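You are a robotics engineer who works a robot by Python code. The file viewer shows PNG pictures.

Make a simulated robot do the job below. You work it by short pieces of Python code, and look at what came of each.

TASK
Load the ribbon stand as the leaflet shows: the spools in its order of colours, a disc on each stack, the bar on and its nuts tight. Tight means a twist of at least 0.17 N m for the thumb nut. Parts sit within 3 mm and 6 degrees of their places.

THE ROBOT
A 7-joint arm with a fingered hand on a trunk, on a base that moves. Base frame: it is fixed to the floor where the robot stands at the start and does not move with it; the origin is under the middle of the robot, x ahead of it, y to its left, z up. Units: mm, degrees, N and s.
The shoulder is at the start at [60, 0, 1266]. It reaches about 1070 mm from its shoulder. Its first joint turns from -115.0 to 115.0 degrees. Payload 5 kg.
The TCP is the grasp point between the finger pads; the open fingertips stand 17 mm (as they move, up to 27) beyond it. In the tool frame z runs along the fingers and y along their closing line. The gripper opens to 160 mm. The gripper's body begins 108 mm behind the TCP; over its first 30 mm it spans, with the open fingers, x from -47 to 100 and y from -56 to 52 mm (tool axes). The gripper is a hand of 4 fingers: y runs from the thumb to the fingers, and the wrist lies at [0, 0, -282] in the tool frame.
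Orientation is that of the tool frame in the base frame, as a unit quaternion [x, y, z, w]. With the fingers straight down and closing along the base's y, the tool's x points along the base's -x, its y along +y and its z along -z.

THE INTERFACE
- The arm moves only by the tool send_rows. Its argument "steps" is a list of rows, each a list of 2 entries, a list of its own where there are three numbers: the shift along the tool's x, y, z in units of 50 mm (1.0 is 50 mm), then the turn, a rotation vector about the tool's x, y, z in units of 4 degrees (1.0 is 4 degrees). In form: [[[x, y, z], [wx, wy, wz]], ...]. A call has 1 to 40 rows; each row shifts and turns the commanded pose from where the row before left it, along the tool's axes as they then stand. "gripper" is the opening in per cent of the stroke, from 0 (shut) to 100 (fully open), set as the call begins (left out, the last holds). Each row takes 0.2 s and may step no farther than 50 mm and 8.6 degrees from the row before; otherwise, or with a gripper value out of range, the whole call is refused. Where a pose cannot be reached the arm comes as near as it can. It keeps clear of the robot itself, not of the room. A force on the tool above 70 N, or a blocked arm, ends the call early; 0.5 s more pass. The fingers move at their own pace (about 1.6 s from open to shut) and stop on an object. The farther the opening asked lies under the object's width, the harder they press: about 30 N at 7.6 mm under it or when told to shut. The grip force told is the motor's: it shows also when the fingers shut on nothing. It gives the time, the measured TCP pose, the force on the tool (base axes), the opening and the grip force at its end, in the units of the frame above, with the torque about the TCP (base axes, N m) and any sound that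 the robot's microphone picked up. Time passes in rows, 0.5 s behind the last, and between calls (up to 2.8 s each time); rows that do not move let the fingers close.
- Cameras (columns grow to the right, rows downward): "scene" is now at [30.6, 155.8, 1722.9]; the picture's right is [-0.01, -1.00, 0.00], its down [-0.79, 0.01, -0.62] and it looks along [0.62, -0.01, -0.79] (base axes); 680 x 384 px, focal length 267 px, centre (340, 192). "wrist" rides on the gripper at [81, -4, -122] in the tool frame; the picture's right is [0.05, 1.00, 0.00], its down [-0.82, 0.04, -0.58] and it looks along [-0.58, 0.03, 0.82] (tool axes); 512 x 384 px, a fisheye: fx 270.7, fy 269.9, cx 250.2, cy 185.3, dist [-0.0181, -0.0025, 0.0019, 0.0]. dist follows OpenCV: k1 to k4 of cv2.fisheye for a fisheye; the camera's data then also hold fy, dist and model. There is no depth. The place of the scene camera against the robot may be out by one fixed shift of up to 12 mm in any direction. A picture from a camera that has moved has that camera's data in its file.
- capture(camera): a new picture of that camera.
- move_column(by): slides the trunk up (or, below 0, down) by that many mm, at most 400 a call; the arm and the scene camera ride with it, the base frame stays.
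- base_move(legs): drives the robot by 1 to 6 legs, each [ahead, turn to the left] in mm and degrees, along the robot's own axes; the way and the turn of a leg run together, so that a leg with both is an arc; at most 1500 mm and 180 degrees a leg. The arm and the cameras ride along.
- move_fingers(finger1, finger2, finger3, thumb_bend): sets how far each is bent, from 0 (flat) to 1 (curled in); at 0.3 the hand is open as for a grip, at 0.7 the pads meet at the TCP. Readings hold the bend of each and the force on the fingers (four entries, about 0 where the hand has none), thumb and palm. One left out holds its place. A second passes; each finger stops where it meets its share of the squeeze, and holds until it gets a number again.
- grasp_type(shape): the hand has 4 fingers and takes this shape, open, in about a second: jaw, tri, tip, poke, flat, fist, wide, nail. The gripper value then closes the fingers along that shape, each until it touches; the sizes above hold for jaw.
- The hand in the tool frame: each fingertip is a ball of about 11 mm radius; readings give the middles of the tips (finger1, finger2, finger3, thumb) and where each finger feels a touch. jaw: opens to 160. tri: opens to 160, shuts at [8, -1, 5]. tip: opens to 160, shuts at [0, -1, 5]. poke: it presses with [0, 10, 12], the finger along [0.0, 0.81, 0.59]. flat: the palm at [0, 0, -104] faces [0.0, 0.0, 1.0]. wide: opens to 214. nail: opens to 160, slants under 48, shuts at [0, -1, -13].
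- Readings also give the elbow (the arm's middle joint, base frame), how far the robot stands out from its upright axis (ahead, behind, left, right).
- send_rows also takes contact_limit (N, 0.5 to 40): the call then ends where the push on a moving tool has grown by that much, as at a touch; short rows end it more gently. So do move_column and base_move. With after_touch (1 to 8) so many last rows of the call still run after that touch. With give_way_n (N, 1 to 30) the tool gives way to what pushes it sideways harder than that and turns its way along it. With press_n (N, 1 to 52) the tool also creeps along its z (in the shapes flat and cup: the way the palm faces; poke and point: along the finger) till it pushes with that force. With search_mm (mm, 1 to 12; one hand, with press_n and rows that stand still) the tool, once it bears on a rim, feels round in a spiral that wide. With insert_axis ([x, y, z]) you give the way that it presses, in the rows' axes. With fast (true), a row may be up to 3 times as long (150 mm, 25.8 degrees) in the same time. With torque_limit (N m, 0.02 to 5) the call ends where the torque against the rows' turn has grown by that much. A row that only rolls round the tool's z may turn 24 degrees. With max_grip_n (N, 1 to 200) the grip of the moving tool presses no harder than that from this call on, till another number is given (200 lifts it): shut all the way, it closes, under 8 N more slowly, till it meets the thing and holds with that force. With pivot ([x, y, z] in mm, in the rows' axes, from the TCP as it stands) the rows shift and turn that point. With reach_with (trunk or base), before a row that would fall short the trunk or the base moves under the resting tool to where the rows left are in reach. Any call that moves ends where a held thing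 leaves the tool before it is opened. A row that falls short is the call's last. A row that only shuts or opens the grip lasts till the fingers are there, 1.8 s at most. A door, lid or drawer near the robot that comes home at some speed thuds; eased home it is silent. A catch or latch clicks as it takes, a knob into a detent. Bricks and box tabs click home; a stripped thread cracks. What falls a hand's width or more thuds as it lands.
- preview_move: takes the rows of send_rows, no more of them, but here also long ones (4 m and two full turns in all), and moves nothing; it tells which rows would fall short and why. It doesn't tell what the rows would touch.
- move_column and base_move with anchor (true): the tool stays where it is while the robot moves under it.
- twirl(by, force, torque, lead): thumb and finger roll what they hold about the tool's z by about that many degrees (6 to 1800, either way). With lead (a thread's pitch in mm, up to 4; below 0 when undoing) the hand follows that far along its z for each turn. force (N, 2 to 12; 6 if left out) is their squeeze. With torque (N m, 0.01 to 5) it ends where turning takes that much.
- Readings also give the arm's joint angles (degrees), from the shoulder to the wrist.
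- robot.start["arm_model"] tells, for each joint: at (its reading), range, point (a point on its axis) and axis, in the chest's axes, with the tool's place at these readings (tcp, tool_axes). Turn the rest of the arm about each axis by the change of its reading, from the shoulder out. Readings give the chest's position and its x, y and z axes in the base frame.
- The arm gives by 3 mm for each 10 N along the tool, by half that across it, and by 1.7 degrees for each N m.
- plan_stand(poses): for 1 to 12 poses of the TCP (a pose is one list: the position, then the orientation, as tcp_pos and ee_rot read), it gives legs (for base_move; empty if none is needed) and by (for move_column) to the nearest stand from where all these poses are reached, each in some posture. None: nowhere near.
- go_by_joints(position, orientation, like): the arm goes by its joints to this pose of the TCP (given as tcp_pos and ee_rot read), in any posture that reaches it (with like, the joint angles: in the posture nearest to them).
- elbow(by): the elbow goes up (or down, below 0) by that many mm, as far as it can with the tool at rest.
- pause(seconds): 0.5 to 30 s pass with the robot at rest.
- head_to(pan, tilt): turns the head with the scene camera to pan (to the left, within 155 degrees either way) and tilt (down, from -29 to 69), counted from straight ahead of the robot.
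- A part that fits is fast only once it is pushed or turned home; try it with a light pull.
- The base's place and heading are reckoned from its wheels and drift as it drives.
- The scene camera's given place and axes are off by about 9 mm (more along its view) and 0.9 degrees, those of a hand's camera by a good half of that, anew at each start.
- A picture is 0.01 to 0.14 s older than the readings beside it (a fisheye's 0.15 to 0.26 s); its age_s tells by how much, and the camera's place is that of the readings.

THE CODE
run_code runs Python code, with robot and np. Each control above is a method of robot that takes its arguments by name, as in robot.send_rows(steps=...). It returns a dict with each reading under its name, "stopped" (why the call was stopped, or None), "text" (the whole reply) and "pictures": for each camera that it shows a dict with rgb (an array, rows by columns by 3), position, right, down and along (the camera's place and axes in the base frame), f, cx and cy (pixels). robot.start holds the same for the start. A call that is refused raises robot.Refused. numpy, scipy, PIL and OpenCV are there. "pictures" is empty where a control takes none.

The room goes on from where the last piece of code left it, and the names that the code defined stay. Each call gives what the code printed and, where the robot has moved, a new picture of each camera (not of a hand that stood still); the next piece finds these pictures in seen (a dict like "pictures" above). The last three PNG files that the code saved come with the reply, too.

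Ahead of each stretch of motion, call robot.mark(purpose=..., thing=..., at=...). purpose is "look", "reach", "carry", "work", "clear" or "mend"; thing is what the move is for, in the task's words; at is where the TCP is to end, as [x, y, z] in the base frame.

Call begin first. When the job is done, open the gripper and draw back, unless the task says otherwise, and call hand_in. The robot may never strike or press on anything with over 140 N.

Request:
begin()

```text
The code runs in /workdir/runs/start0.
clock: 0.0
tcp_pos: [315.6, -206.9, 1164.4]
ee_rot: [0.0, 1.0, 0.0, 0.0]
wrist_force: [-0.4, 1.2, 0.0]
wrist_torque: [-0.03, 0.0, 0.0]
gripper_width: 160.0
gripper_force: 0.1
shape: jaw
bend: [0.3, 0.3, 0.3, 0.3]
finger forces: [0.0, 0.1, 0.1, 0.1, 0.1, 0.0]
fingertips: [[30.4, 90.1, 7.1], [-0.1, 90.9, 7.1], [-29.7, 90.3, 7.5], [-0.2, -92.1, 3.5]]
joint angles: [-11.3, -10.3, -46.7, 134.4, -26.1, 62.1, -136.0]
elbow: [22.0, -37.0, 1652.0]
trunk travel left (down, up): [-875.0, 115.0]
robot x, y, heading: [1.0, 1.4, -0.0]
stands out: [382.0, 302.0, 345.0, 345.0]
chest position: [-0.2, -0.9, 1266.1]
chest axes: [[1.0, 0.0, 0.0], [0.0, 1.0, 0.0], [0.0, 0.0, 1.0]]
head pan, tilt: [-0.5, 51.9]
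at 0 s; pictures: scene, wrist
```

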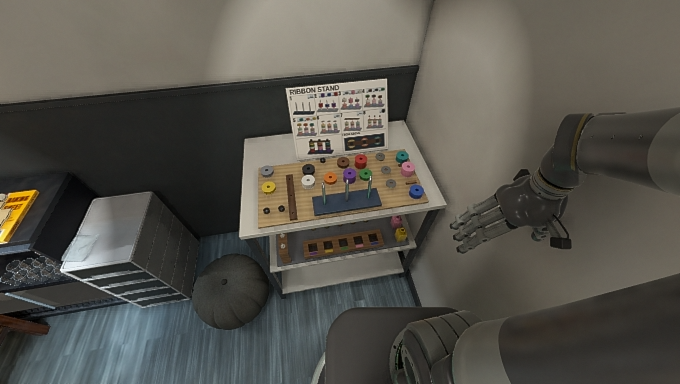

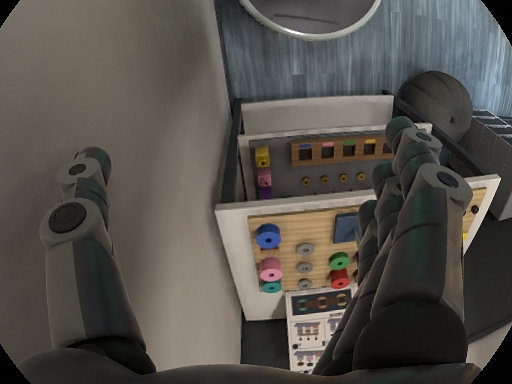

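```python
import cv2, json
from PIL import Image
print(robot.start.keys())
for k,v in robot.start.items():
    if k not in ('pictures','text'): print(k, v)
for k,p in robot.start['pictures'].items():
    print(k,{a:b for a,b in p.items() if a!='rgb'})
def save(rgb,name,box=None,s=4):
    im=Image.fromarray(np.asarray(rgb).astype(np.uint8))
    if box: im=im.crop(box)
    im=im.resize((int(im.width*s),int(im.height*s)),Image.LANCZOS)
    im.save(name)
P=robot.start['pictures']
save(P['scene']['rgb'],'a.png',(230,60,460,300),5)
save(P['wrist']['rgb'],'b.png',(200,80,512,384),4)
```

```text
dict_keys(['stopped', 'text', 'clock', 'tcp_pos', 'ee_rot', 'wrist_force', 'wrist_torque', 'gripper_width', 'gripper_force', 'shape', 'bend', 'finger forces', 'fingertips', 'joint angles', 'elbow', 'trunk travel left (down, up)', 'robot x, y, heading', 'stands out', 'chest position', 'chest axes', 'head pan, tilt', 'pictures', 'arm_model'])
stopped None
clock 0.0
tcp_pos [315.6, -206.9, 1164.4]
ee_rot [0.0, 1.0, 0.0, 0.0]
wrist_force [-0.4, 1.2, 0.0]
wrist_torque [-0.03, 0.0, 0.0]
gripper_width 160.0
gripper_force 0.1
shape jaw
bend [0.3, 0.3, 0.3, 0.3]
finger forces [0.0, 0.1, 0.1, 0.1, 0.1, 0.0]
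fingertips [[30.4, 90.1, 7.1], [-0.1, 90.9, 7.1], [-29.7, 90.3, 7.5], [-0.2, -92.1, 3.5]]
joint angles [-11.3, -10.3, -46.7, 134.4, -26.1, 62.1, -136.0]
elbow [22.0, -37.0, 1652.0]
trunk travel left (down, up) [-875.0, 115.0]
robot x, y, heading [1.0, 1.4, -0.0]
stands out [382.0, 302.0, 345.0, 345.0]
chest position [-0.2, -0.9, 1266.1]
chest axes [[1.0, 0.0, 0.0], [0.0, 1.0, 0.0], [0.0, 0.0, 1.0]]
head pan, tilt [-0.5, 51.9]
arm_model {'at': [-11.35, -10.3, -46.73, 134.45, -26.13, 62.07, -135.99], 'range': [[-112.0, 112.0], [-18.0, 155.0], [-147.0, 147.0], [2.0, 147.0], [-164.0, 164.0], [-164.0, 164.0], [-172.0, 172.0]], 'point': [[60.0, 0.0, -99.9], [60.0, 0.0, 0.1], [39.6, -4.1, 114.3], [23.9, -36.6, 385.6], [129.0, -102.8, 341.1], [315.3, -207.1, 180.3], [315.3, -207.1, 110.3]], 'axis': [[0.0, 0.0, -1.0], [-0.1968, 0.9804, 0.0], [-0.1754, -0.0352, 0.9839], [0.5676, 0.813, 0.1303], [0.6971, -0.3903, -0.6014], [0.6229, 0.6016, -0.5001], [0.0, 0.0001, -1.0]], 'slides': [False, False, False, False, False, False, False], 'tcp': [315.3, -207.1, -101.4], 'tool_axes': [[-1.0, 0.0001, 0.0], [0.0001, 1.0, 0.0001], [0.0, 0.0001, -1.0]]}
scene {'position': array([  30.6,  155.8, 1722.9]), 'right': array([-0.0093, -1.    ,  0.    ]), 'down': array([-0.7865,  0.0073, -0.6176]), 'along': array([ 0.6175, -0.0057, -0.7865]), 'f': 266.8, 'cx': 340.0, 'cy': 192.0, 'age_s': 0.039}
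wrist {'position': array([ 235. , -211.3, 1285.4]), 'right': array([-5.050e-02,  9.987e-01,  3.000e-04]), 'down': array([0.815 , 0.0411, 0.5779]), 'along': array([ 0.5772,  0.0294, -0.8161]), 'f': 270.7, 'cx': 250.2, 'cy': 185.3, 'fy': 269.9, 'dist': array([-0.0181, -0.0025,  0.0019,  0.    ]), 'model': 'fisheye', 'age_s': 0.224}
at 0 s; pictures: a.png, b.png
```

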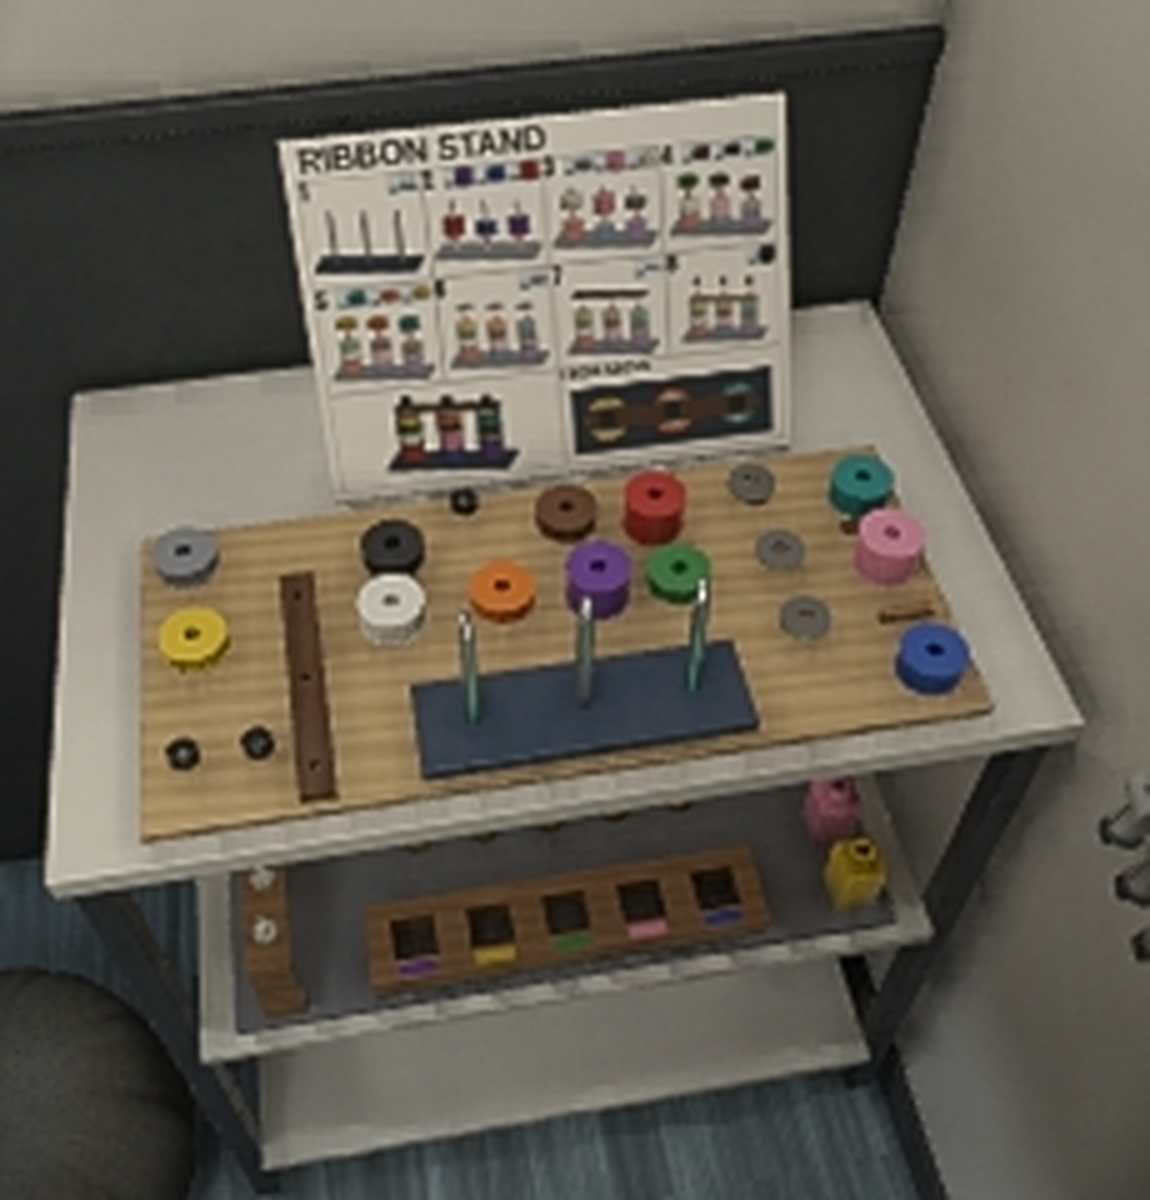

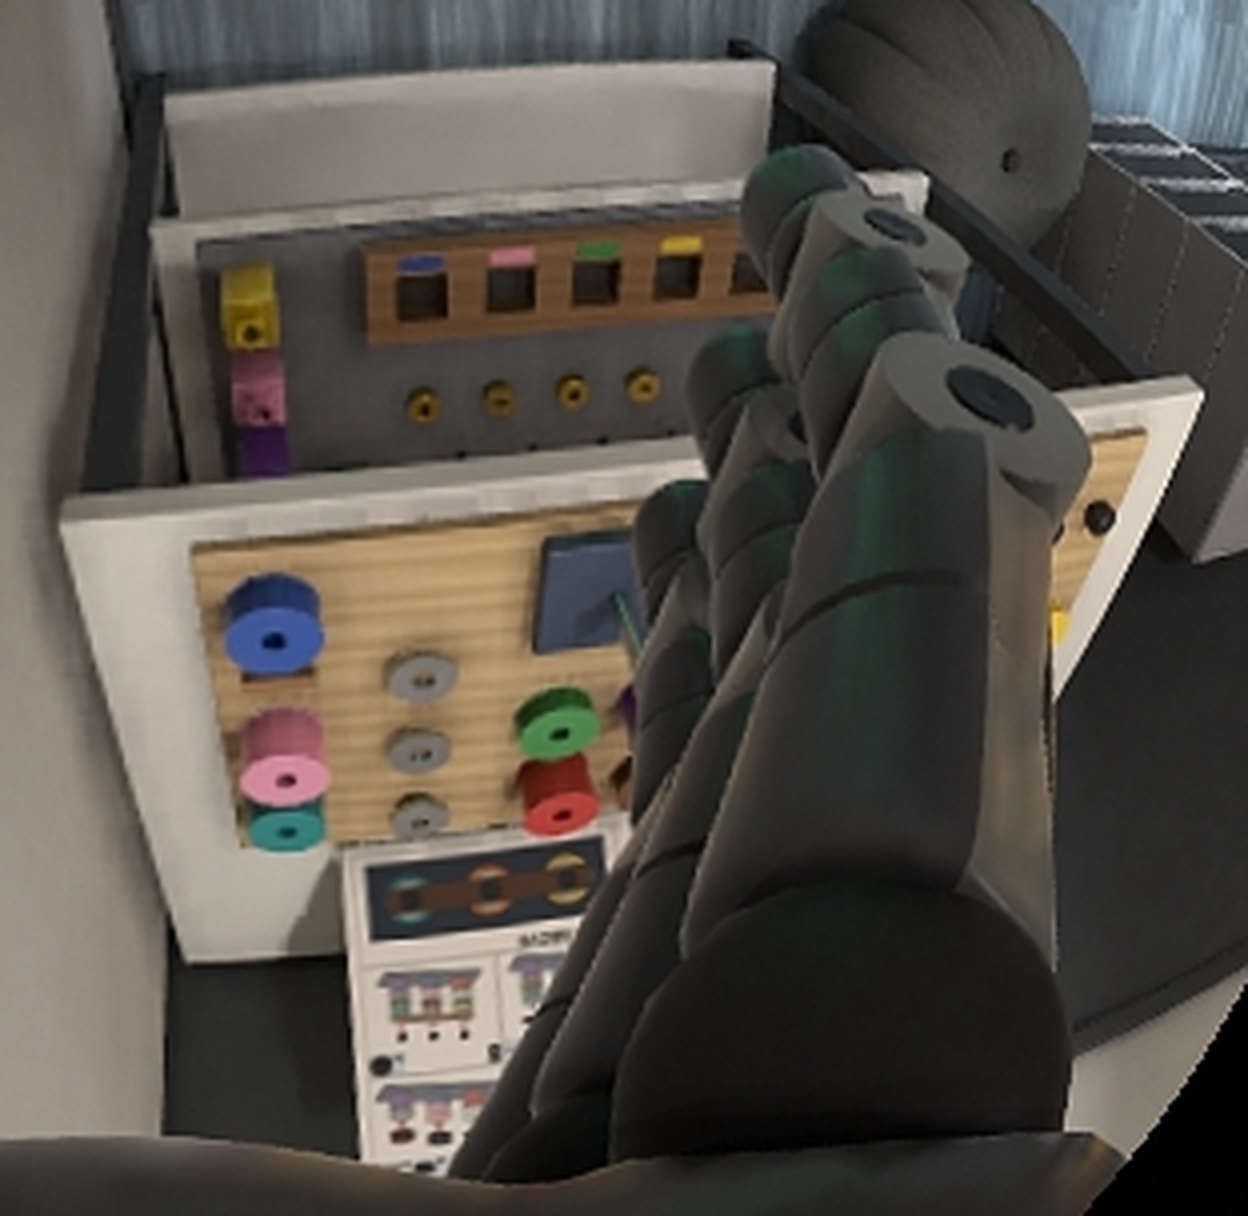

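```python
from scipy.spatial.transform import Rotation as Rot
from scipy.optimize import least_squares
def camR(p): return np.array([p['right'],p['down'],p['along']],float).T
def ray(p,u,v):
    if p.get('model')=='fisheye':
        x=(u-p['cx'])/p['f']; y=(v-p['cy'])/p['fy']
        td=np.hypot(x,y); th=td; k=p['dist']
        for i in range(10):
            th=td/(1+k[0]*th**2+k[1]*th**4+k[2]*th**6+k[3]*th**8)
        d=np.array([x/td*np.sin(th),y/td*np.sin(th),np.cos(th)]) if td>1e-9 else np.array([0,0,1.])
    else:
        d=np.array([(u-p['cx'])/p['f'],(v-p['cy'])/p['f'],1.]); d/=np.linalg.norm(d)
    d=camR(p)@d
    return np.array(p['position'],float), d/np.linalg.norm(d)
def proj(p,X):
    X=np.atleast_2d(np.array(X,float))
    c=(X-np.array(p['position']))@camR(p)
    if p.get('model')=='fisheye':
        r=np.hypot(c[:,0],c[:,1])+1e-12; th=np.arctan2(r,c[:,2]); k=p['dist']
        td=th*(1+k[0]*th**2+k[1]*th**4+k[2]*th**6+k[3]*th**8)
        return np.c_[p['cx']+p['f']*td*c[:,0]/r, p['cy']+p['fy']*td*c[:,1]/r]
    return np.c_[p['cx']+p['f']*c[:,0]/c[:,2], p['cy']+p['f']*c[:,1]/c[:,2]]
def onz(p,u,v,z):
    o,d=ray(p,u,v); return o+d*(z-o[2])/d[2]
def tri(obs):
    A=np.zeros((3,3));b=np.zeros(3)
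    rs=[ray(*o) for o in obs]
    for o,d in rs:
        M=np.eye(3)-np.outer(d,d);A+=M;b+=M@o
    X=np.linalg.solve(A,b)
    return X,[round(float(np.linalg.norm(np.cross(X-o,d))),1) for o,d in rs]
np.set_printoptions(precision=1,suppress=True,linewidth=150)
S=P['scene'];W=P['wrist']
def s5(x,y): return (230+x/5-0.5,60+y/5-0.5)
def w4(x,y): return (200+x/4-0.5,80+y/4-0.5)
pairs={'blue':((934,650),(274,640)),'pink':((892,532),(287,780)),'teal':((862,476),(287,831)),'green':((680,567),(560,733)),'red':((655,493),(561,814)),'d1':((805,614),(423,678)),'d2':((780,548),(420,752)),'d3':((752,481),(420,817)),
'matFR':((992,710),(192,545)),'matFL':((141,838),(1147,430)),'tabFR':((1083,720),(62,520)),'tabFL':((47,884),(1203,393)),'baseFR':((759,724),(545,540)),'nut':((183,752),(1100,518))}
for k,(a,b) in pairs.items():
    print(k,*tri([(S,*s5(*a)),(W,*w4(*b))]))
def avg(cam,n=8):
    ims=[]
    for i in range(n):
        r=robot.capture(camera=cam); p=r['pictures'][cam]; ims.append(np.asarray(p['rgb'],float))
    p=dict(p); p['rgb']=np.clip(np.mean(ims,0),0,255).round().astype(np.uint8); p['sd']=np.std(ims,0).mean()
    return p
S0=avg('scene',8); print(S0['sd'], S0['position'])
save(S0['rgb'],'a.png',(280,72,395,168),12)
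```

```text
blue [ 690.1 -153.1  874.3] [14.1, 14.1]
pink [ 810.4 -135.   885.9] [14.6, 14.6]
teal [ 896.8 -125.   869.1] [14.5, 14.5]
green [781.5  45.6 873.2] [15.2, 15.2]
red [854.   64.5 889.9] [15.1, 15.1]
d1 [736.1 -56.3 863.4] [15.6, 15.6]
d2 [812.9 -43.4 862.3] [15.5, 15.5]
d3 [897.4 -26.8 859.9] [16.5, 16.5]
matFR [ 651.5 -201.   841.4] [15.6, 15.6]
matFL [527.  455.6 860.3] [15.0, 15.0]
tabFR [ 646.1 -275.5  832.4] [16.7, 16.7]
tabFL [496.  520.4 851.1] [13.6, 13.6]
baseFR [619.8  -7.5 867. ] [16.4, 16.4]
nut [593.4 432.9 875. ] [15.1, 15.1]
0.6901304392962185 [  30.6  155.8 1722.9]
at 0 s; pictures: a.png
```

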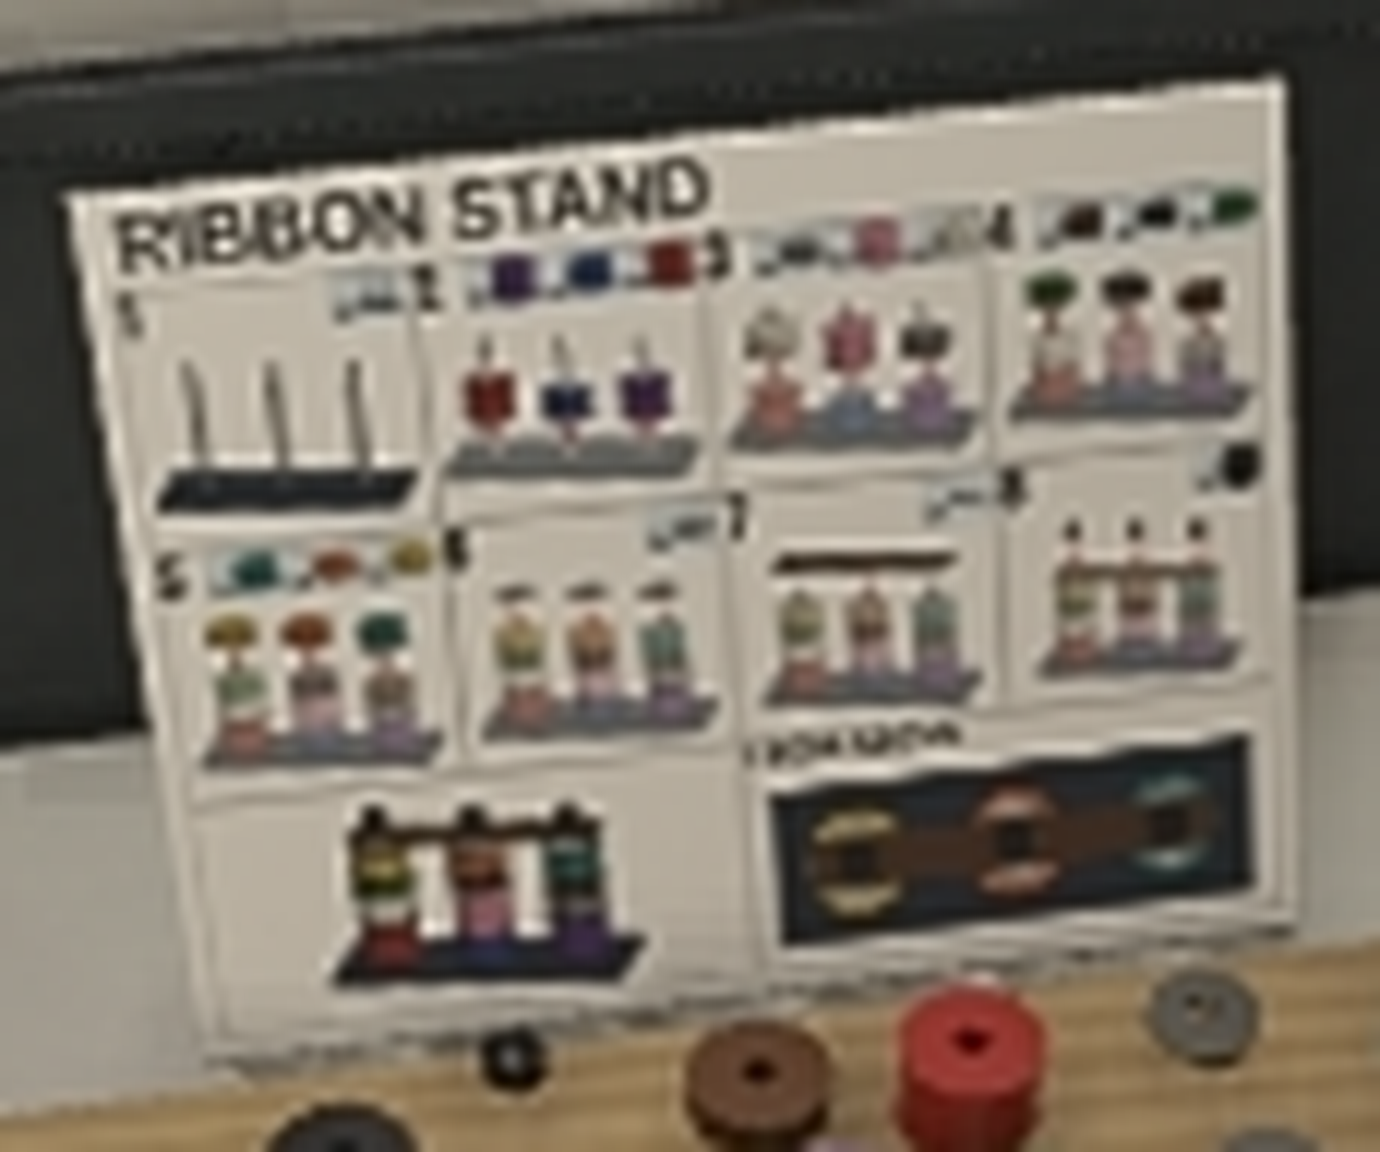

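```python
def Rdown(yaw):  # yaw 0: tool x = -base x, y = +y
    return Rot.from_euler('z',yaw,degrees=True)*Rot.from_quat([0,1,0,0])
for k,a,z in [('grey',(185,550),875),('yellow',(193,634),870),('black',(392,543),875),('white',(391,600),880),('orange',(502,585),870),('brown',(566,506),870),('purple',(598,566),885),('n1',(183,752),865),('n2',(257,741),865),('n3',(463,500),865),
  ('pL0',(473,720),862),('pM0',(584,703),862),('pR0',(695,688),862),('leafBL',(335,503),850),('leafBR',(790,447),850),('tBR',(868,302),848),('tBL',(75,395),848),('tFR',(1083,720),848),('tFL',(47,884),848),('wallc',(882,305),848)]:
    print(k,onz(S,*s5(*a),z))
for k,a,b in [('L',(473,720),(464,616)),('M',(584,703),(586,602)),('R',(695,688),(702,582))]:
    X=onz(S,*s5(*a),862)
    hs=np.arange(60,200); e=[np.linalg.norm(proj(S,X+[0,0,h])[0]-s5(*b)) for h in hs]; print(k,hs[np.argmin(e)],min(e))
poses=[list(p)+list(Rdown(y).as_quat()) for p,y in [((897,-125,860),10),((690,-153,860),10),((770,480,860),10),((590,433,860),10),((640,130,1020),100)]]
print(robot.plan_stand(poses=poses)['text'])
```

```text
grey [823.1 466.6 875. ]
yellow [733.  446.6 870. ]
black [829.7 288.  875. ]
white [759.9 283.8 880. ]
orange [784.6 191.9 870. ]
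brown [878.3 135.9 870. ]
purple [792.  110.2 885. ]
n1 [618.4 437.4 865. ]
n2 [628.3 381.3 865. ]
n3 [891.7 228.8 865. ]
pL0 [649.1 213.2 862. ]
pM0 [665.  124.7 862. ]
pR0 [679.2  34.6 862. ]
leafBL [904.  347.5 850. ]
leafBR [974.9 -79.2 850. ]
tBR [1199.5 -189.   848. ]
tBL [1058.5  618.9  848. ]
tFR [ 654.6 -277.9  848. ]
tFL [513.2 524.3 848. ]
wallc [1194.3 -203.   848. ]
L 128 0.11401557636332266
M 124 0.22125067210823343
R 128 1.536337024702836
legs: [[0.0, 18.4], [237.2, 0.0], [0.0, -18.4]]
by: -100.0
at 0 s; pictures: scene, wrist
```

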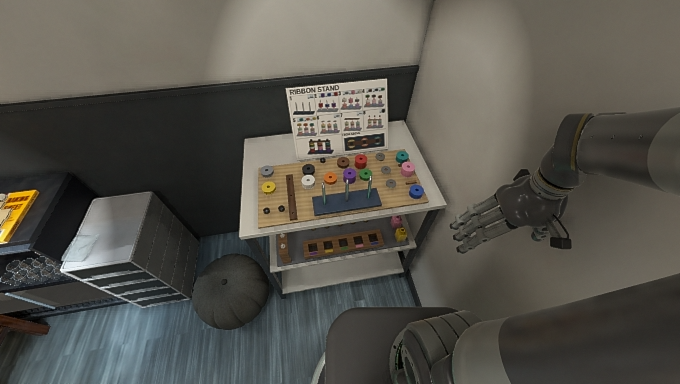

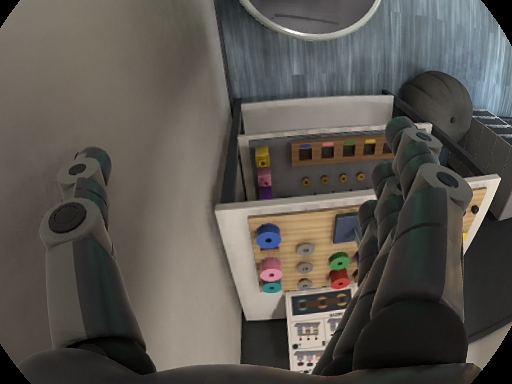

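```python
def show(r,keys=('stopped','clock','tcp_pos','ee_rot','wrist_force','wrist_torque','gripper_width','gripper_force','finger forces','fingertips','joint angles','elbow')):
    print(' | '.join(f"{k}: {r.get(k)}" for k in keys))
VIEWS={'w0':W,'s0':S0}
robot.mark(purpose='reach',thing='red spool',at=[552,-115,1064])
r=robot.base_move(legs=[[200,12]]); print(r['text'])
r=robot.move_column(by=-100); print(r['text'])
```

```text
clock: 1.6
tcp_pos: [551.3, -115.7, 1164.9]
ee_rot: [-0.104, 0.995, 0.0, -0.001]
wrist_force: [-0.8, -1.4, -0.1]
wrist_torque: [-0.01, -0.05, -0.01]
gripper_width: 160.0
gripper_force: 0.1
shape: jaw
bend: [0.3, 0.3, 0.3, 0.3]
finger forces: [0.0, 0.0, 0.0, 0.1, 0.0, 0.0]
fingertips: [[30.2, 89.7, 5.9], [-0.2, 90.2, 6.1], [-29.6, 89.9, 5.5], [-0.2, -92.1, 3.5]]
joint angles: [-11.3, -10.3, -46.7, 134.4, -26.2, 62.2, -136.0]
elbow: [233.4, -8.9, 1650.6]
trunk travel left (down, up): [-875.0, 115.0]
robot x, y, heading: [197.1, 20.3, 11.9]
stands out: [380.0, 302.0, 345.0, 345.0]
chest position: [199.9, 22.4, 1267.7]
chest axes: [[0.9784, 0.2065, 0.0014], [-0.2065, 0.9784, 0.0002], [-0.0014, -0.0005, 1.0]]
head pan, tilt: [-0.5, 51.9]
clock: 3.4
tcp_pos: [553.6, -115.2, 1067.0]
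ee_rot: [-0.104, 0.995, 0.0, -0.001]
wrist_force: [0.9, 0.3, 0.3]
wrist_torque: [-0.04, 0.04, 0.0]
gripper_width: 160.0
gripper_force: 0.0
shape: jaw
bend: [0.3, 0.3, 0.3, 0.3]
finger forces: [0.0, 0.0, 0.0, 0.1, 0.0, 0.1]
fingertips: [[30.2, 89.7, 5.9], [-0.2, 90.2, 6.1], [-29.6, 89.9, 5.5], [-0.2, -92.1, 3.5]]
joint angles: [-11.4, -10.4, -46.8, 134.3, -26.2, 62.3, -136.1]
elbow: [230.9, -7.6, 1550.5]
trunk travel left (down, up): [-775.0, 215.0]
robot x, y, heading: [197.0, 20.3, 11.9]
stands out: [383.0, 302.0, 345.0, 345.0]
chest position: [201.0, 22.2, 1166.0]
chest axes: [[0.9784, 0.2066, -0.0002], [-0.2066, 0.9784, 0.0], [0.0002, 0.0, 1.0]]
head pan, tilt: [-0.5, 51.9]
at 3 s; pictures: scene, wrist
```

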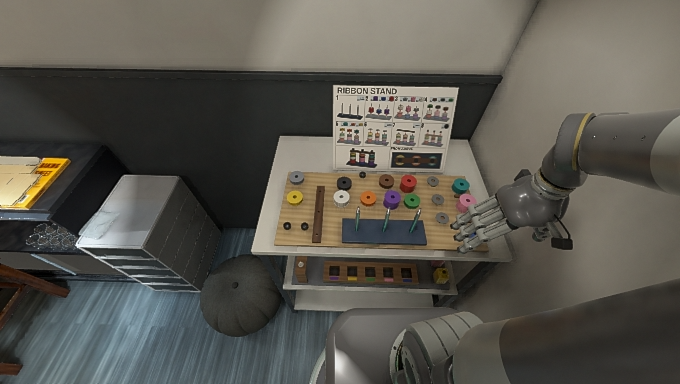

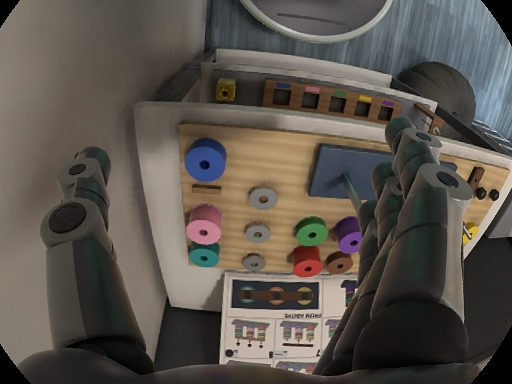

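```python
S1=avg('scene',8); W1=avg('wrist',6)
VIEWS['s1']=S1;VIEWS['w1']=W1
for p in (S1,W1): print({a:b for a,b in p.items() if a!='rgb'})
save(S1['rgb'],'a.png',(265,160,495,260),7)
save(S1['rgb'],'b.png',(328,80,465,178),10)
save(W1['rgb'],'c.png',(160,110,400,300),6)
```

```text
{'position': array([ 199.3,  180.7, 1623. ]), 'right': array([ 0.2, -1. ,  0. ]), 'down': array([-0.8, -0.2, -0.6]), 'along': array([ 0.6,  0.1, -0.8]), 'f': 266.8, 'cx': 340.0, 'cy': 192.0, 'age_s': 0.025, 'sd': np.float64(0.6904569516856217)}
{'position': array([ 474.6, -137.2, 1186.9]), 'right': array([-0.3,  1. ,  0. ]), 'down': array([0.8, 0.2, 0.6]), 'along': array([ 0.6,  0.1, -0.8]), 'f': 270.7, 'cx': 250.2, 'cy': 185.3, 'fy': 269.9, 'dist': array([-0., -0.,  0.,  0.]), 'model': 'fisheye', 'age_s': 0.21, 'sd': np.float64(2.8026025211015306)}
at 3 s; pictures: a.png, b.png, c.png
```

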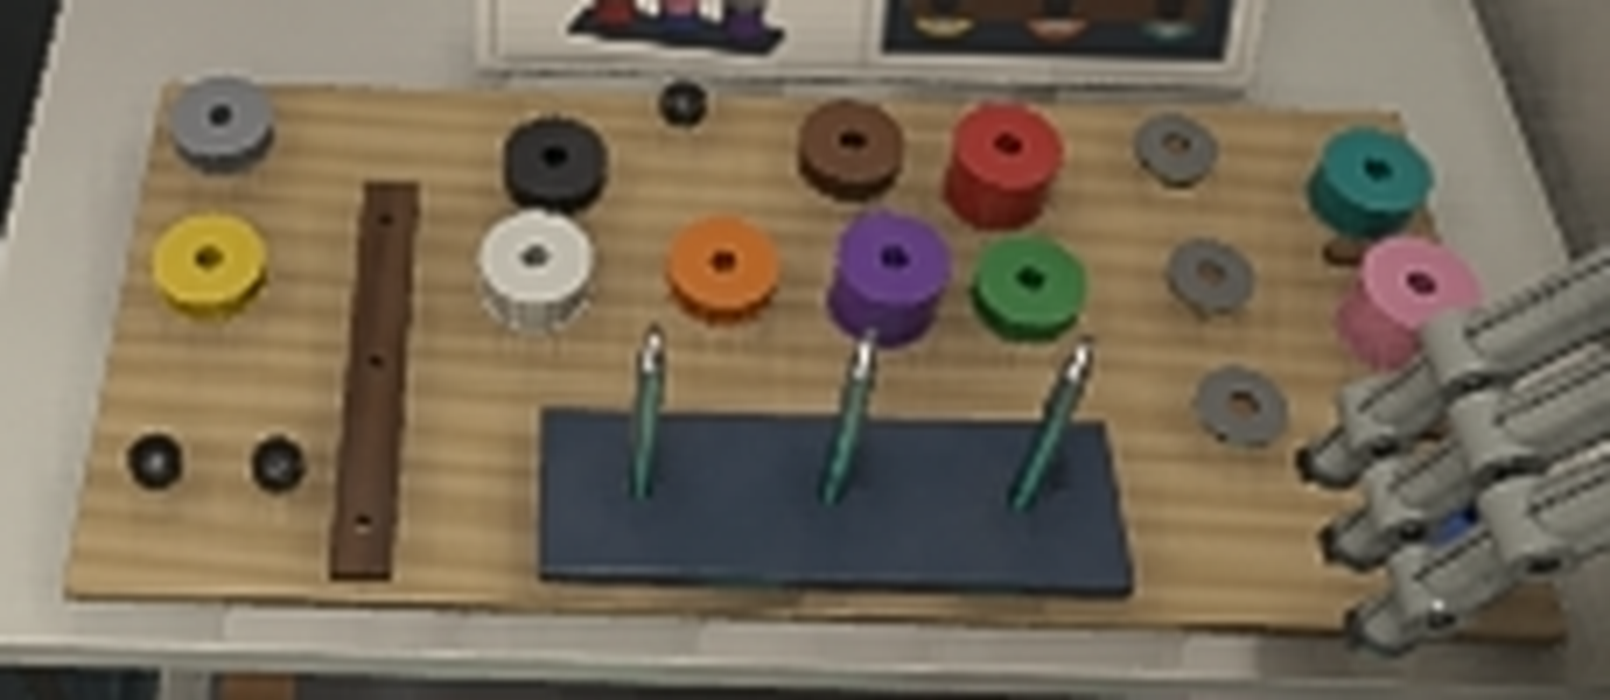

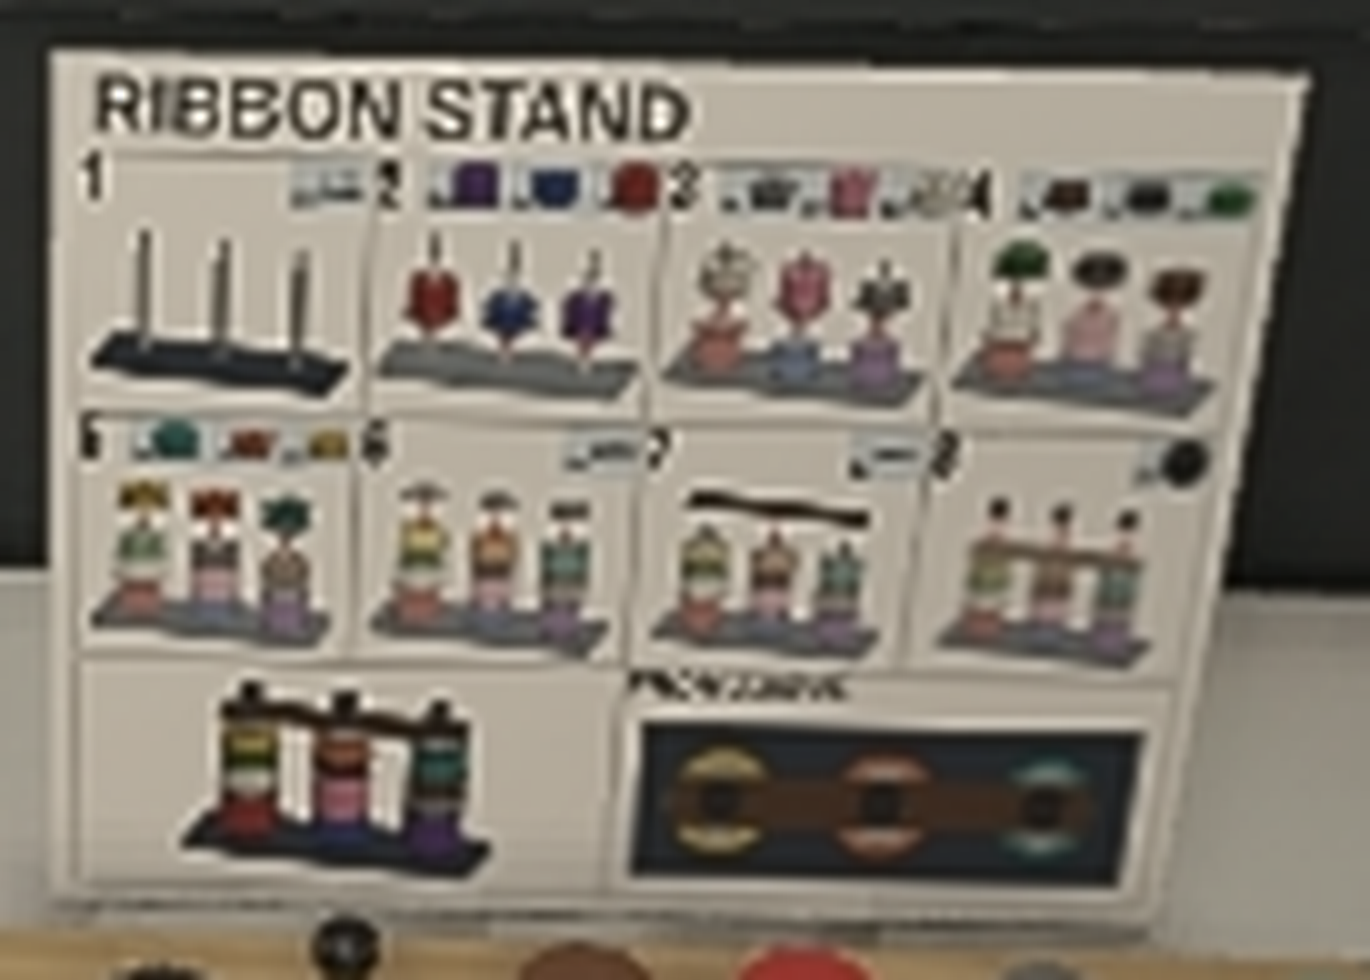

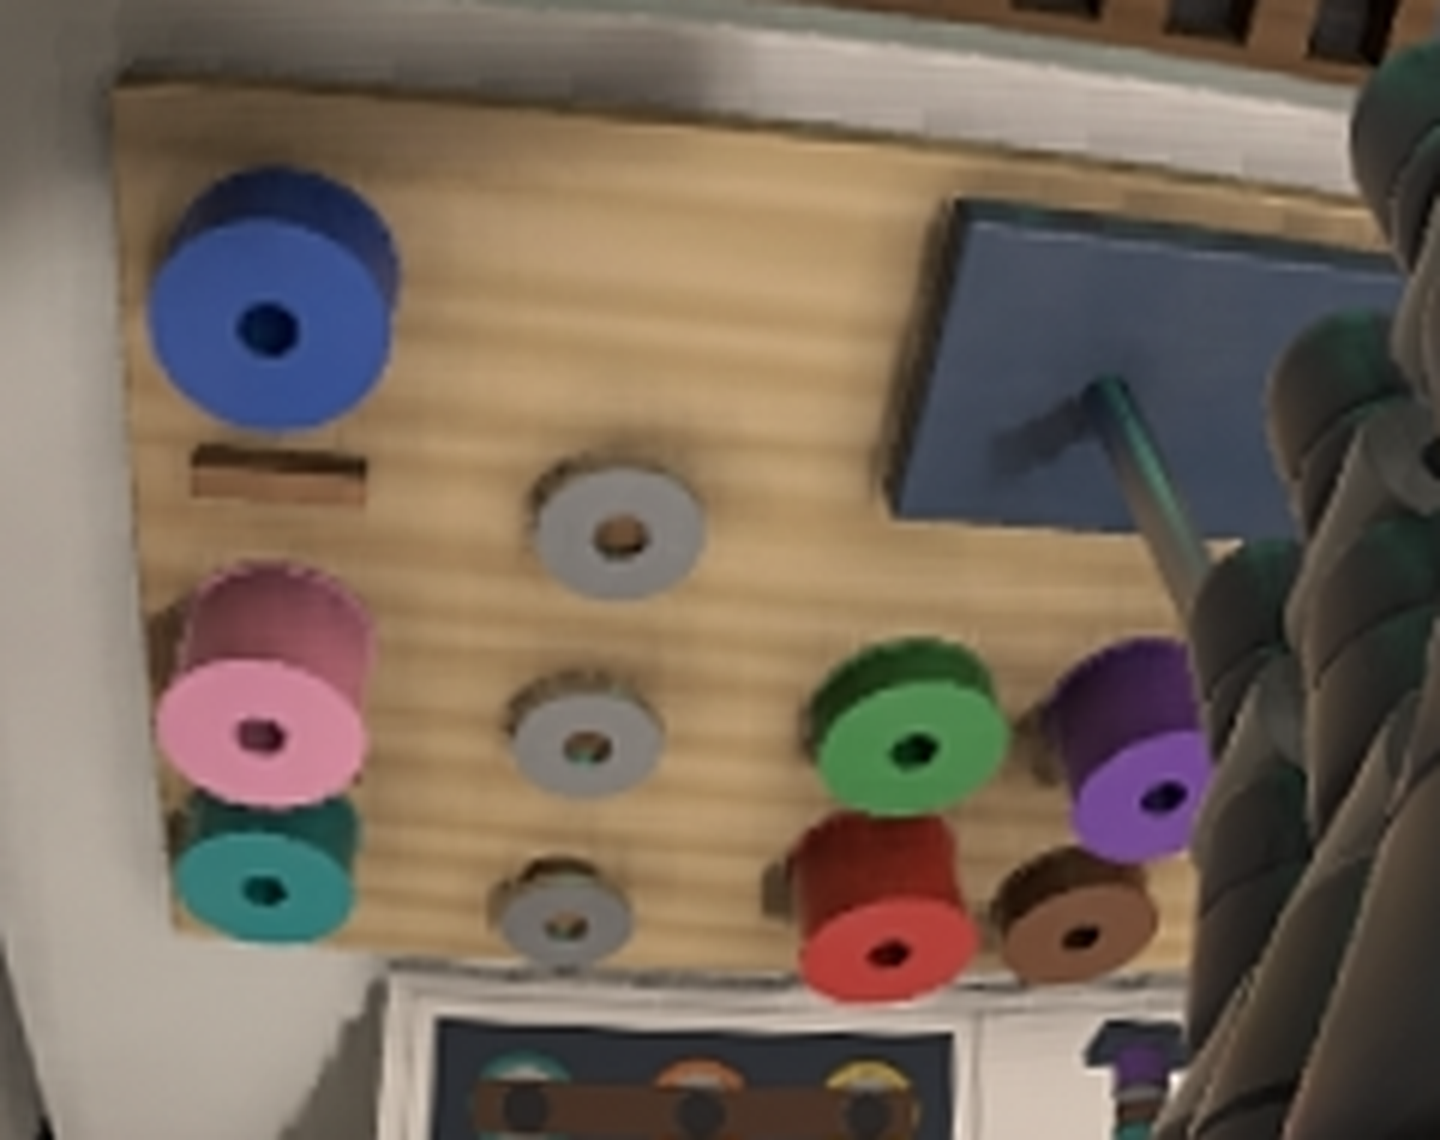

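```python
np.set_printoptions(precision=2,suppress=True,linewidth=160)
def px(box0,s): return lambda x,y:(box0[0]+x/s-0.5,box0[1]+y/s-0.5)
a=px((265,160),7); c=px((160,110),6); b=px((328,80),10)
OBS={'s1':{'grey':a(220,116),'yellow':a(208,258),'black':a(554,156),'white':a(535,256),'orange':a(724,261),'brown':a(852,141),'red':a(1008,145),'purple':a(895,258),'green':a(1031,278),'teal':a(1378,169),'pink':a(1421,283),
 'd1':a(1243,404),'d2':a(1212,273),'d3':a(1177,146),'n1':a(156,461),'n2':a(279,463),'n3':a(684,102),'b0':a(385,219),'b1':a(375,360),'b2':a(363,521),
 'pL0':a(641,494),'pM0':a(830,500),'pR0':a(1019,506),'pL1':a(656,332),'pM1':a(871,334),'pR1':a(1087,343),'bBR':a(1103,424),'bFR':a(1132,586),'bBL':a(543,408),'bFL':a(540,572),'mBR':a(1398,115),'mFL':a(66,595),'mBL':a(164,85),'mFR':a(1565,636),
 'lBR':b(1165,930),'lBL':b(52,900),'lTL':b(52,52),'lTR':b(1310,73),'lkTR':b(1142,733),'lkTL':b(643,722)},
 'w1':{'blue':c(268,329),'pink':c(261,735),'teal':c(264,889),'d1':c(621,535),'d2':c(587,746),'d3':c(565,924),'green':c(914,749),'red':c(888,953),'purple':c(1163,797),'brown':c(1080,936),'pR0':c(1108,396),'bBR':c(897,514),'bFR':c(968,224),'mBR':c(176,932),'mFR':c(114,90),'lBR':c(392,975)}}
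for k in OBS['w1']:
    if k in OBS['s1']: print(k,*tri([(S1,*OBS['s1'][k]),(W1,*OBS['w1'][k])]))
AM=robot.start['arm_model']
def fk(q,chest):
    # returns joint points, tcp, R in base frame
    Rc,pc=chest
    R=np.eye(3);t=np.zeros(3);pts=[]
    for i in range(7):
        ax=np.array(AM['axis'][i]);ax=ax/np.linalg.norm(ax);p=np.array(AM['point'][i])
        pts.append(R@p+t)
        Ri=Rot.from_rotvec(ax*np.radians(q[i]-AM['at'][i])).as_matrix()
        t=R@(p-Ri@p)+t; R=R@Ri
    tcp=R@np.array(AM['tcp'])+t; Rt=R@np.array(AM['tool_axes']).T
    return np.array(pts)@Rc.T+pc, Rc@tcp+pc, Rc@Rt
def chest_of(r): return np.array(r['chest axes']).T, np.array(r['chest position'])
print(fk(r['joint angles'],chest_of(r)))
```

```text
pink [ 805.93 -134.73  883.65] [12.0, 12.0]
teal [ 892.01 -124.96  867.89] [12.1, 12.1]
d1 [722.92 -54.08 873.26] [12.8, 12.8]
d2 [804.57 -41.38 866.44] [12.9, 12.9]
d3 [891.76 -25.04 861.76] [12.7, 12.7]
green [775.14  48.06 876.13] [13.3, 13.3]
red [846.08  67.02 892.97] [12.6, 12.6]
purple [756.79 116.5  899.03] [12.8, 12.8]
brown [848.4  143.58 874.92] [13.1, 13.1]
pR0 [644.81  46.51 880.85] [10.6, 10.6]
bBR [696.    10.49 877.37] [12.7, 12.7]
bFR [612.79  -4.44 881.71] [11.7, 11.7]
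mBR [ 966.27 -151.9   835.79] [11.4, 11.4]
mFR [ 626.94 -187.82  882.14] [10.6, 10.6]
lBR [957.58 -72.23 845.22] [12.7, 12.7]
(array([[ 259.68,   34.6 , 1066.09],
       [ 259.7 ,   34.6 , 1166.09],
       [ 240.44,   26.27, 1280.26],
       [ 231.42,   -9.01, 1551.51],
       [ 348.07,  -52.15, 1507.45],
       [ 552.44, -115.86, 1347.42],
       [ 552.48, -115.8 , 1277.42]]), array([ 552.59, -115.61, 1065.72]), array([[-0.98, -0.21,  0.  ],
       [-0.21,  0.98,  0.  ],
       [-0.  ,  0.  , -1.  ]]))
at 3 s; pictures: none, as the robot has not moved
```

```python
from scipy.spatial.transform import Slerp
LOG=[]
last=r
def pose_of(r): return np.array(r['tcp_pos'],float), Rot.from_quat(r['ee_rot'])
def yaw_of(R):
    y=R.apply([0,1,0]); return np.degrees(np.arctan2(-y[0],y[1]))
def rows_from(poses,p0,R0):
    rows=[]
    for p,R in poses:
        d=R0.inv().apply(p-p0)/50.; w=np.degrees((R0.inv()*R).as_rotvec())/4.
        rows.append([[float(x) for x in d],[float(x) for x in w]]); p0,R0=p,R
    return rows
def path(p0,R0,wps,v=42.,w=7.5,rad=40.,acc=16.,vend=None):
    # wps: list of (pos, yaw or Rotation); rounded corners, eased speed
    Ps=[np.array(p0,float)]+[np.array(p,float) for p,_ in wps]
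    Rs=[R0]+[(Rdown(y) if not isinstance(y,Rot) else y) for _,y in wps]
    K=v/w
    L=[max(np.linalg.norm(Ps[i+1]-Ps[i]),K*np.degrees((Rs[i].inv()*Rs[i+1]).magnitude()),1e-3) for i in range(len(wps))]
    s=np.r_[0,np.cumsum(L)]; sl=Slerp(s,Rot.concatenate(Rs)); Ps=np.array(Ps)
    lin=lambda t:np.array([np.interp(t,s,Ps[:,k]) for k in range(3)])
    def pos(t):
        for i in range(1,len(s)-1):
            h=min(rad,L[i-1]/2,L[i]/2)
            if abs(t-s[i])<h:
                u=(t-s[i]+h)/(2*h); return (1-u)**2*lin(s[i]-h)+2*u*(1-u)*Ps[i]+u*u*lin(s[i]+h)
        return lin(t)
    T=s[-1]; n=1
    while True:
        sp=np.array([min(v,acc*(i+0.7),(acc*0.7)*(n-i-0.4)) for i in range(n)])
        if sp.sum()>=T: break
        n+=1
    ts=np.cumsum(sp)/sp.sum()*T; ts[-1]=T
    return [(pos(t),sl(min(t,T))) for t in ts]
CMD=[None,None]
def go(wps,still=0,dry=False,v=42.,w=7.5,rad=40.,acc=16.,**kw):
    global last
    p0,R0=CMD if CMD[0] is not None else pose_of(last)
    ps=path(p0,R0,wps,v,w,rad,acc)
    rows=rows_from(ps,p0,R0)+[[[0,0,0],[0,0,0]]]*still
    if dry:
        print(len(rows),robot.preview_move(steps=rows)['text']); return
    assert len(rows)<=40,len(rows)
    last=robot.send_rows(steps=rows,**kw); LOG.append(last)
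    if last['stopped']: CMD[0]=CMD[1]=None
    else: CMD[0],CMD[1]=ps[-1]
    rep(last,ps[-1]); return last
def rep(r,tg=None):
    p,R=pose_of(r)
    s=f"t{r['clock']} stop={r['stopped']} tcp={p} yaw={yaw_of(R):.1f} tilt={np.degrees(R.apply([0,0,1])[:2])} F={r['wrist_force']} T={r['wrist_torque']} w={r['gripper_width']} g={r['gripper_force']} ff={r['finger forces']} q={r['joint angles']}"
    if tg is not None: s+=f" err={p-tg[0]}"
    print(s)
    ex=[k for k in r if k not in robot.start]
    if ex: print({k:r[k] for k in ex})
def look(name,n=6):
    p=avg('wrist',n); rr=robot.capture(camera='wrist'); p['r']={k:v for k,v in rr.items() if k!='pictures'}; VIEWS[name]=p; return p
W1=look('w1',6); print(W1['r'].keys()); print(W1['r'].get('tcp_pos'),W1['position'])
robot.mark(purpose='reach',thing='red spool',at=[700,150,1090])
last=robot.grasp_type(shape='tip'); print(last['text'])
go([((700,150,1090),10)],dry=True)
```

```text
dict_keys(['stopped', 'text', 'taken'])
None [ 474.6 -137.2 1186.9]
clock: 4.3
tcp_pos: [553.4, -115.3, 1066.8]
ee_rot: [-0.104, 0.995, 0.0, -0.001]
wrist_force: [0.0, -0.7, 0.7]
wrist_torque: [0.0, 0.0, -0.04]
gripper_width: 160.0
gripper_force: 0.0
shape: tip
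bend: [0.03, 0.3, 0.03, 0.27]
finger forces: [0.0, 0.0, 0.0, 0.1, 0.0, 0.1]
fingertips: [[29.7, 123.1, -12.5], [-0.2, 90.2, 6.1], [-29.4, 123.0, -13.9], [0.6, -93.4, 3.6]]
joint angles: [-11.4, -10.3, -46.8, 134.3, -26.2, 62.3, -136.1]
elbow: [230.9, -7.6, 1550.5]
trunk travel left (down, up): [-775.0, 215.0]
robot x, y, heading: [197.0, 20.3, 11.9]
stands out: [382.0, 302.0, 345.0, 345.0]
chest position: [200.8, 22.1, 1166.0]
chest axes: [[0.9784, 0.2066, 0.0], [-0.2066, 0.9784, 0.0], [0.0, 0.0, 1.0]]
head pan, tilt: [-0.5, 51.9]
11 every row is in reach
fingertips at the last pose, as now bent (base frame): [[649.0, 265.0, 1101.0], [684.0, 238.0, 1082.0], [708.0, 276.0, 1101.0], [715.0, 58.0, 1084.0]]
at 4 s; pictures: scene, wrist
```

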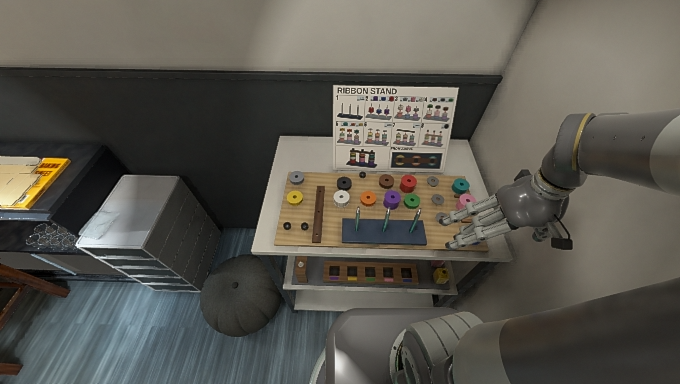

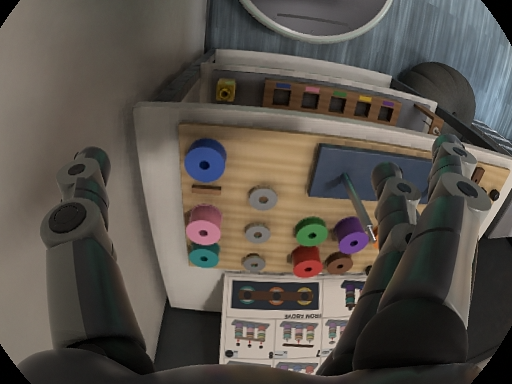

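```python
W1=look('w1',6); W1['r']=last
def look(name,n=6):
    p=avg('wrist',n); p['r']={k:v for k,v in last.items() if k!='pictures'}; VIEWS[name]=p
    t,R=pose_of(last); print(name,'cam in tool',R.inv().apply(p['position']-t))
    return p
robot.mark(purpose='reach',thing='red spool',at=[700,130,1075])
go([((700,130,1075),10)],still=1)
W2=look('w2',8)
save(W2['rgb'],'a.png',None,3)
```

```text
t6.9 stop=None tcp=[ 698.9  130.  1072.7] yaw=10.2 tilt=[-0.22 -0.13] F=[0.1, -0.8, -0.8] T=[0.0, 0.01, 0.01] w=160.0 g=0.0 ff=[0.1, 0.1, 0.0, 0.0, 0.0, 0.0] q=[-25.6, 10.5, -27.8, 114.7, -12.2, 66.0, -111.1] err=[-1.1  0.  -2.3]
{"joints allow a turn about the tool's z of": [360.0, -60.0]}
w2 cam in tool [  80.79   -6.46 -121.05]
at 7 s; pictures: scene, wrist, a.png
```

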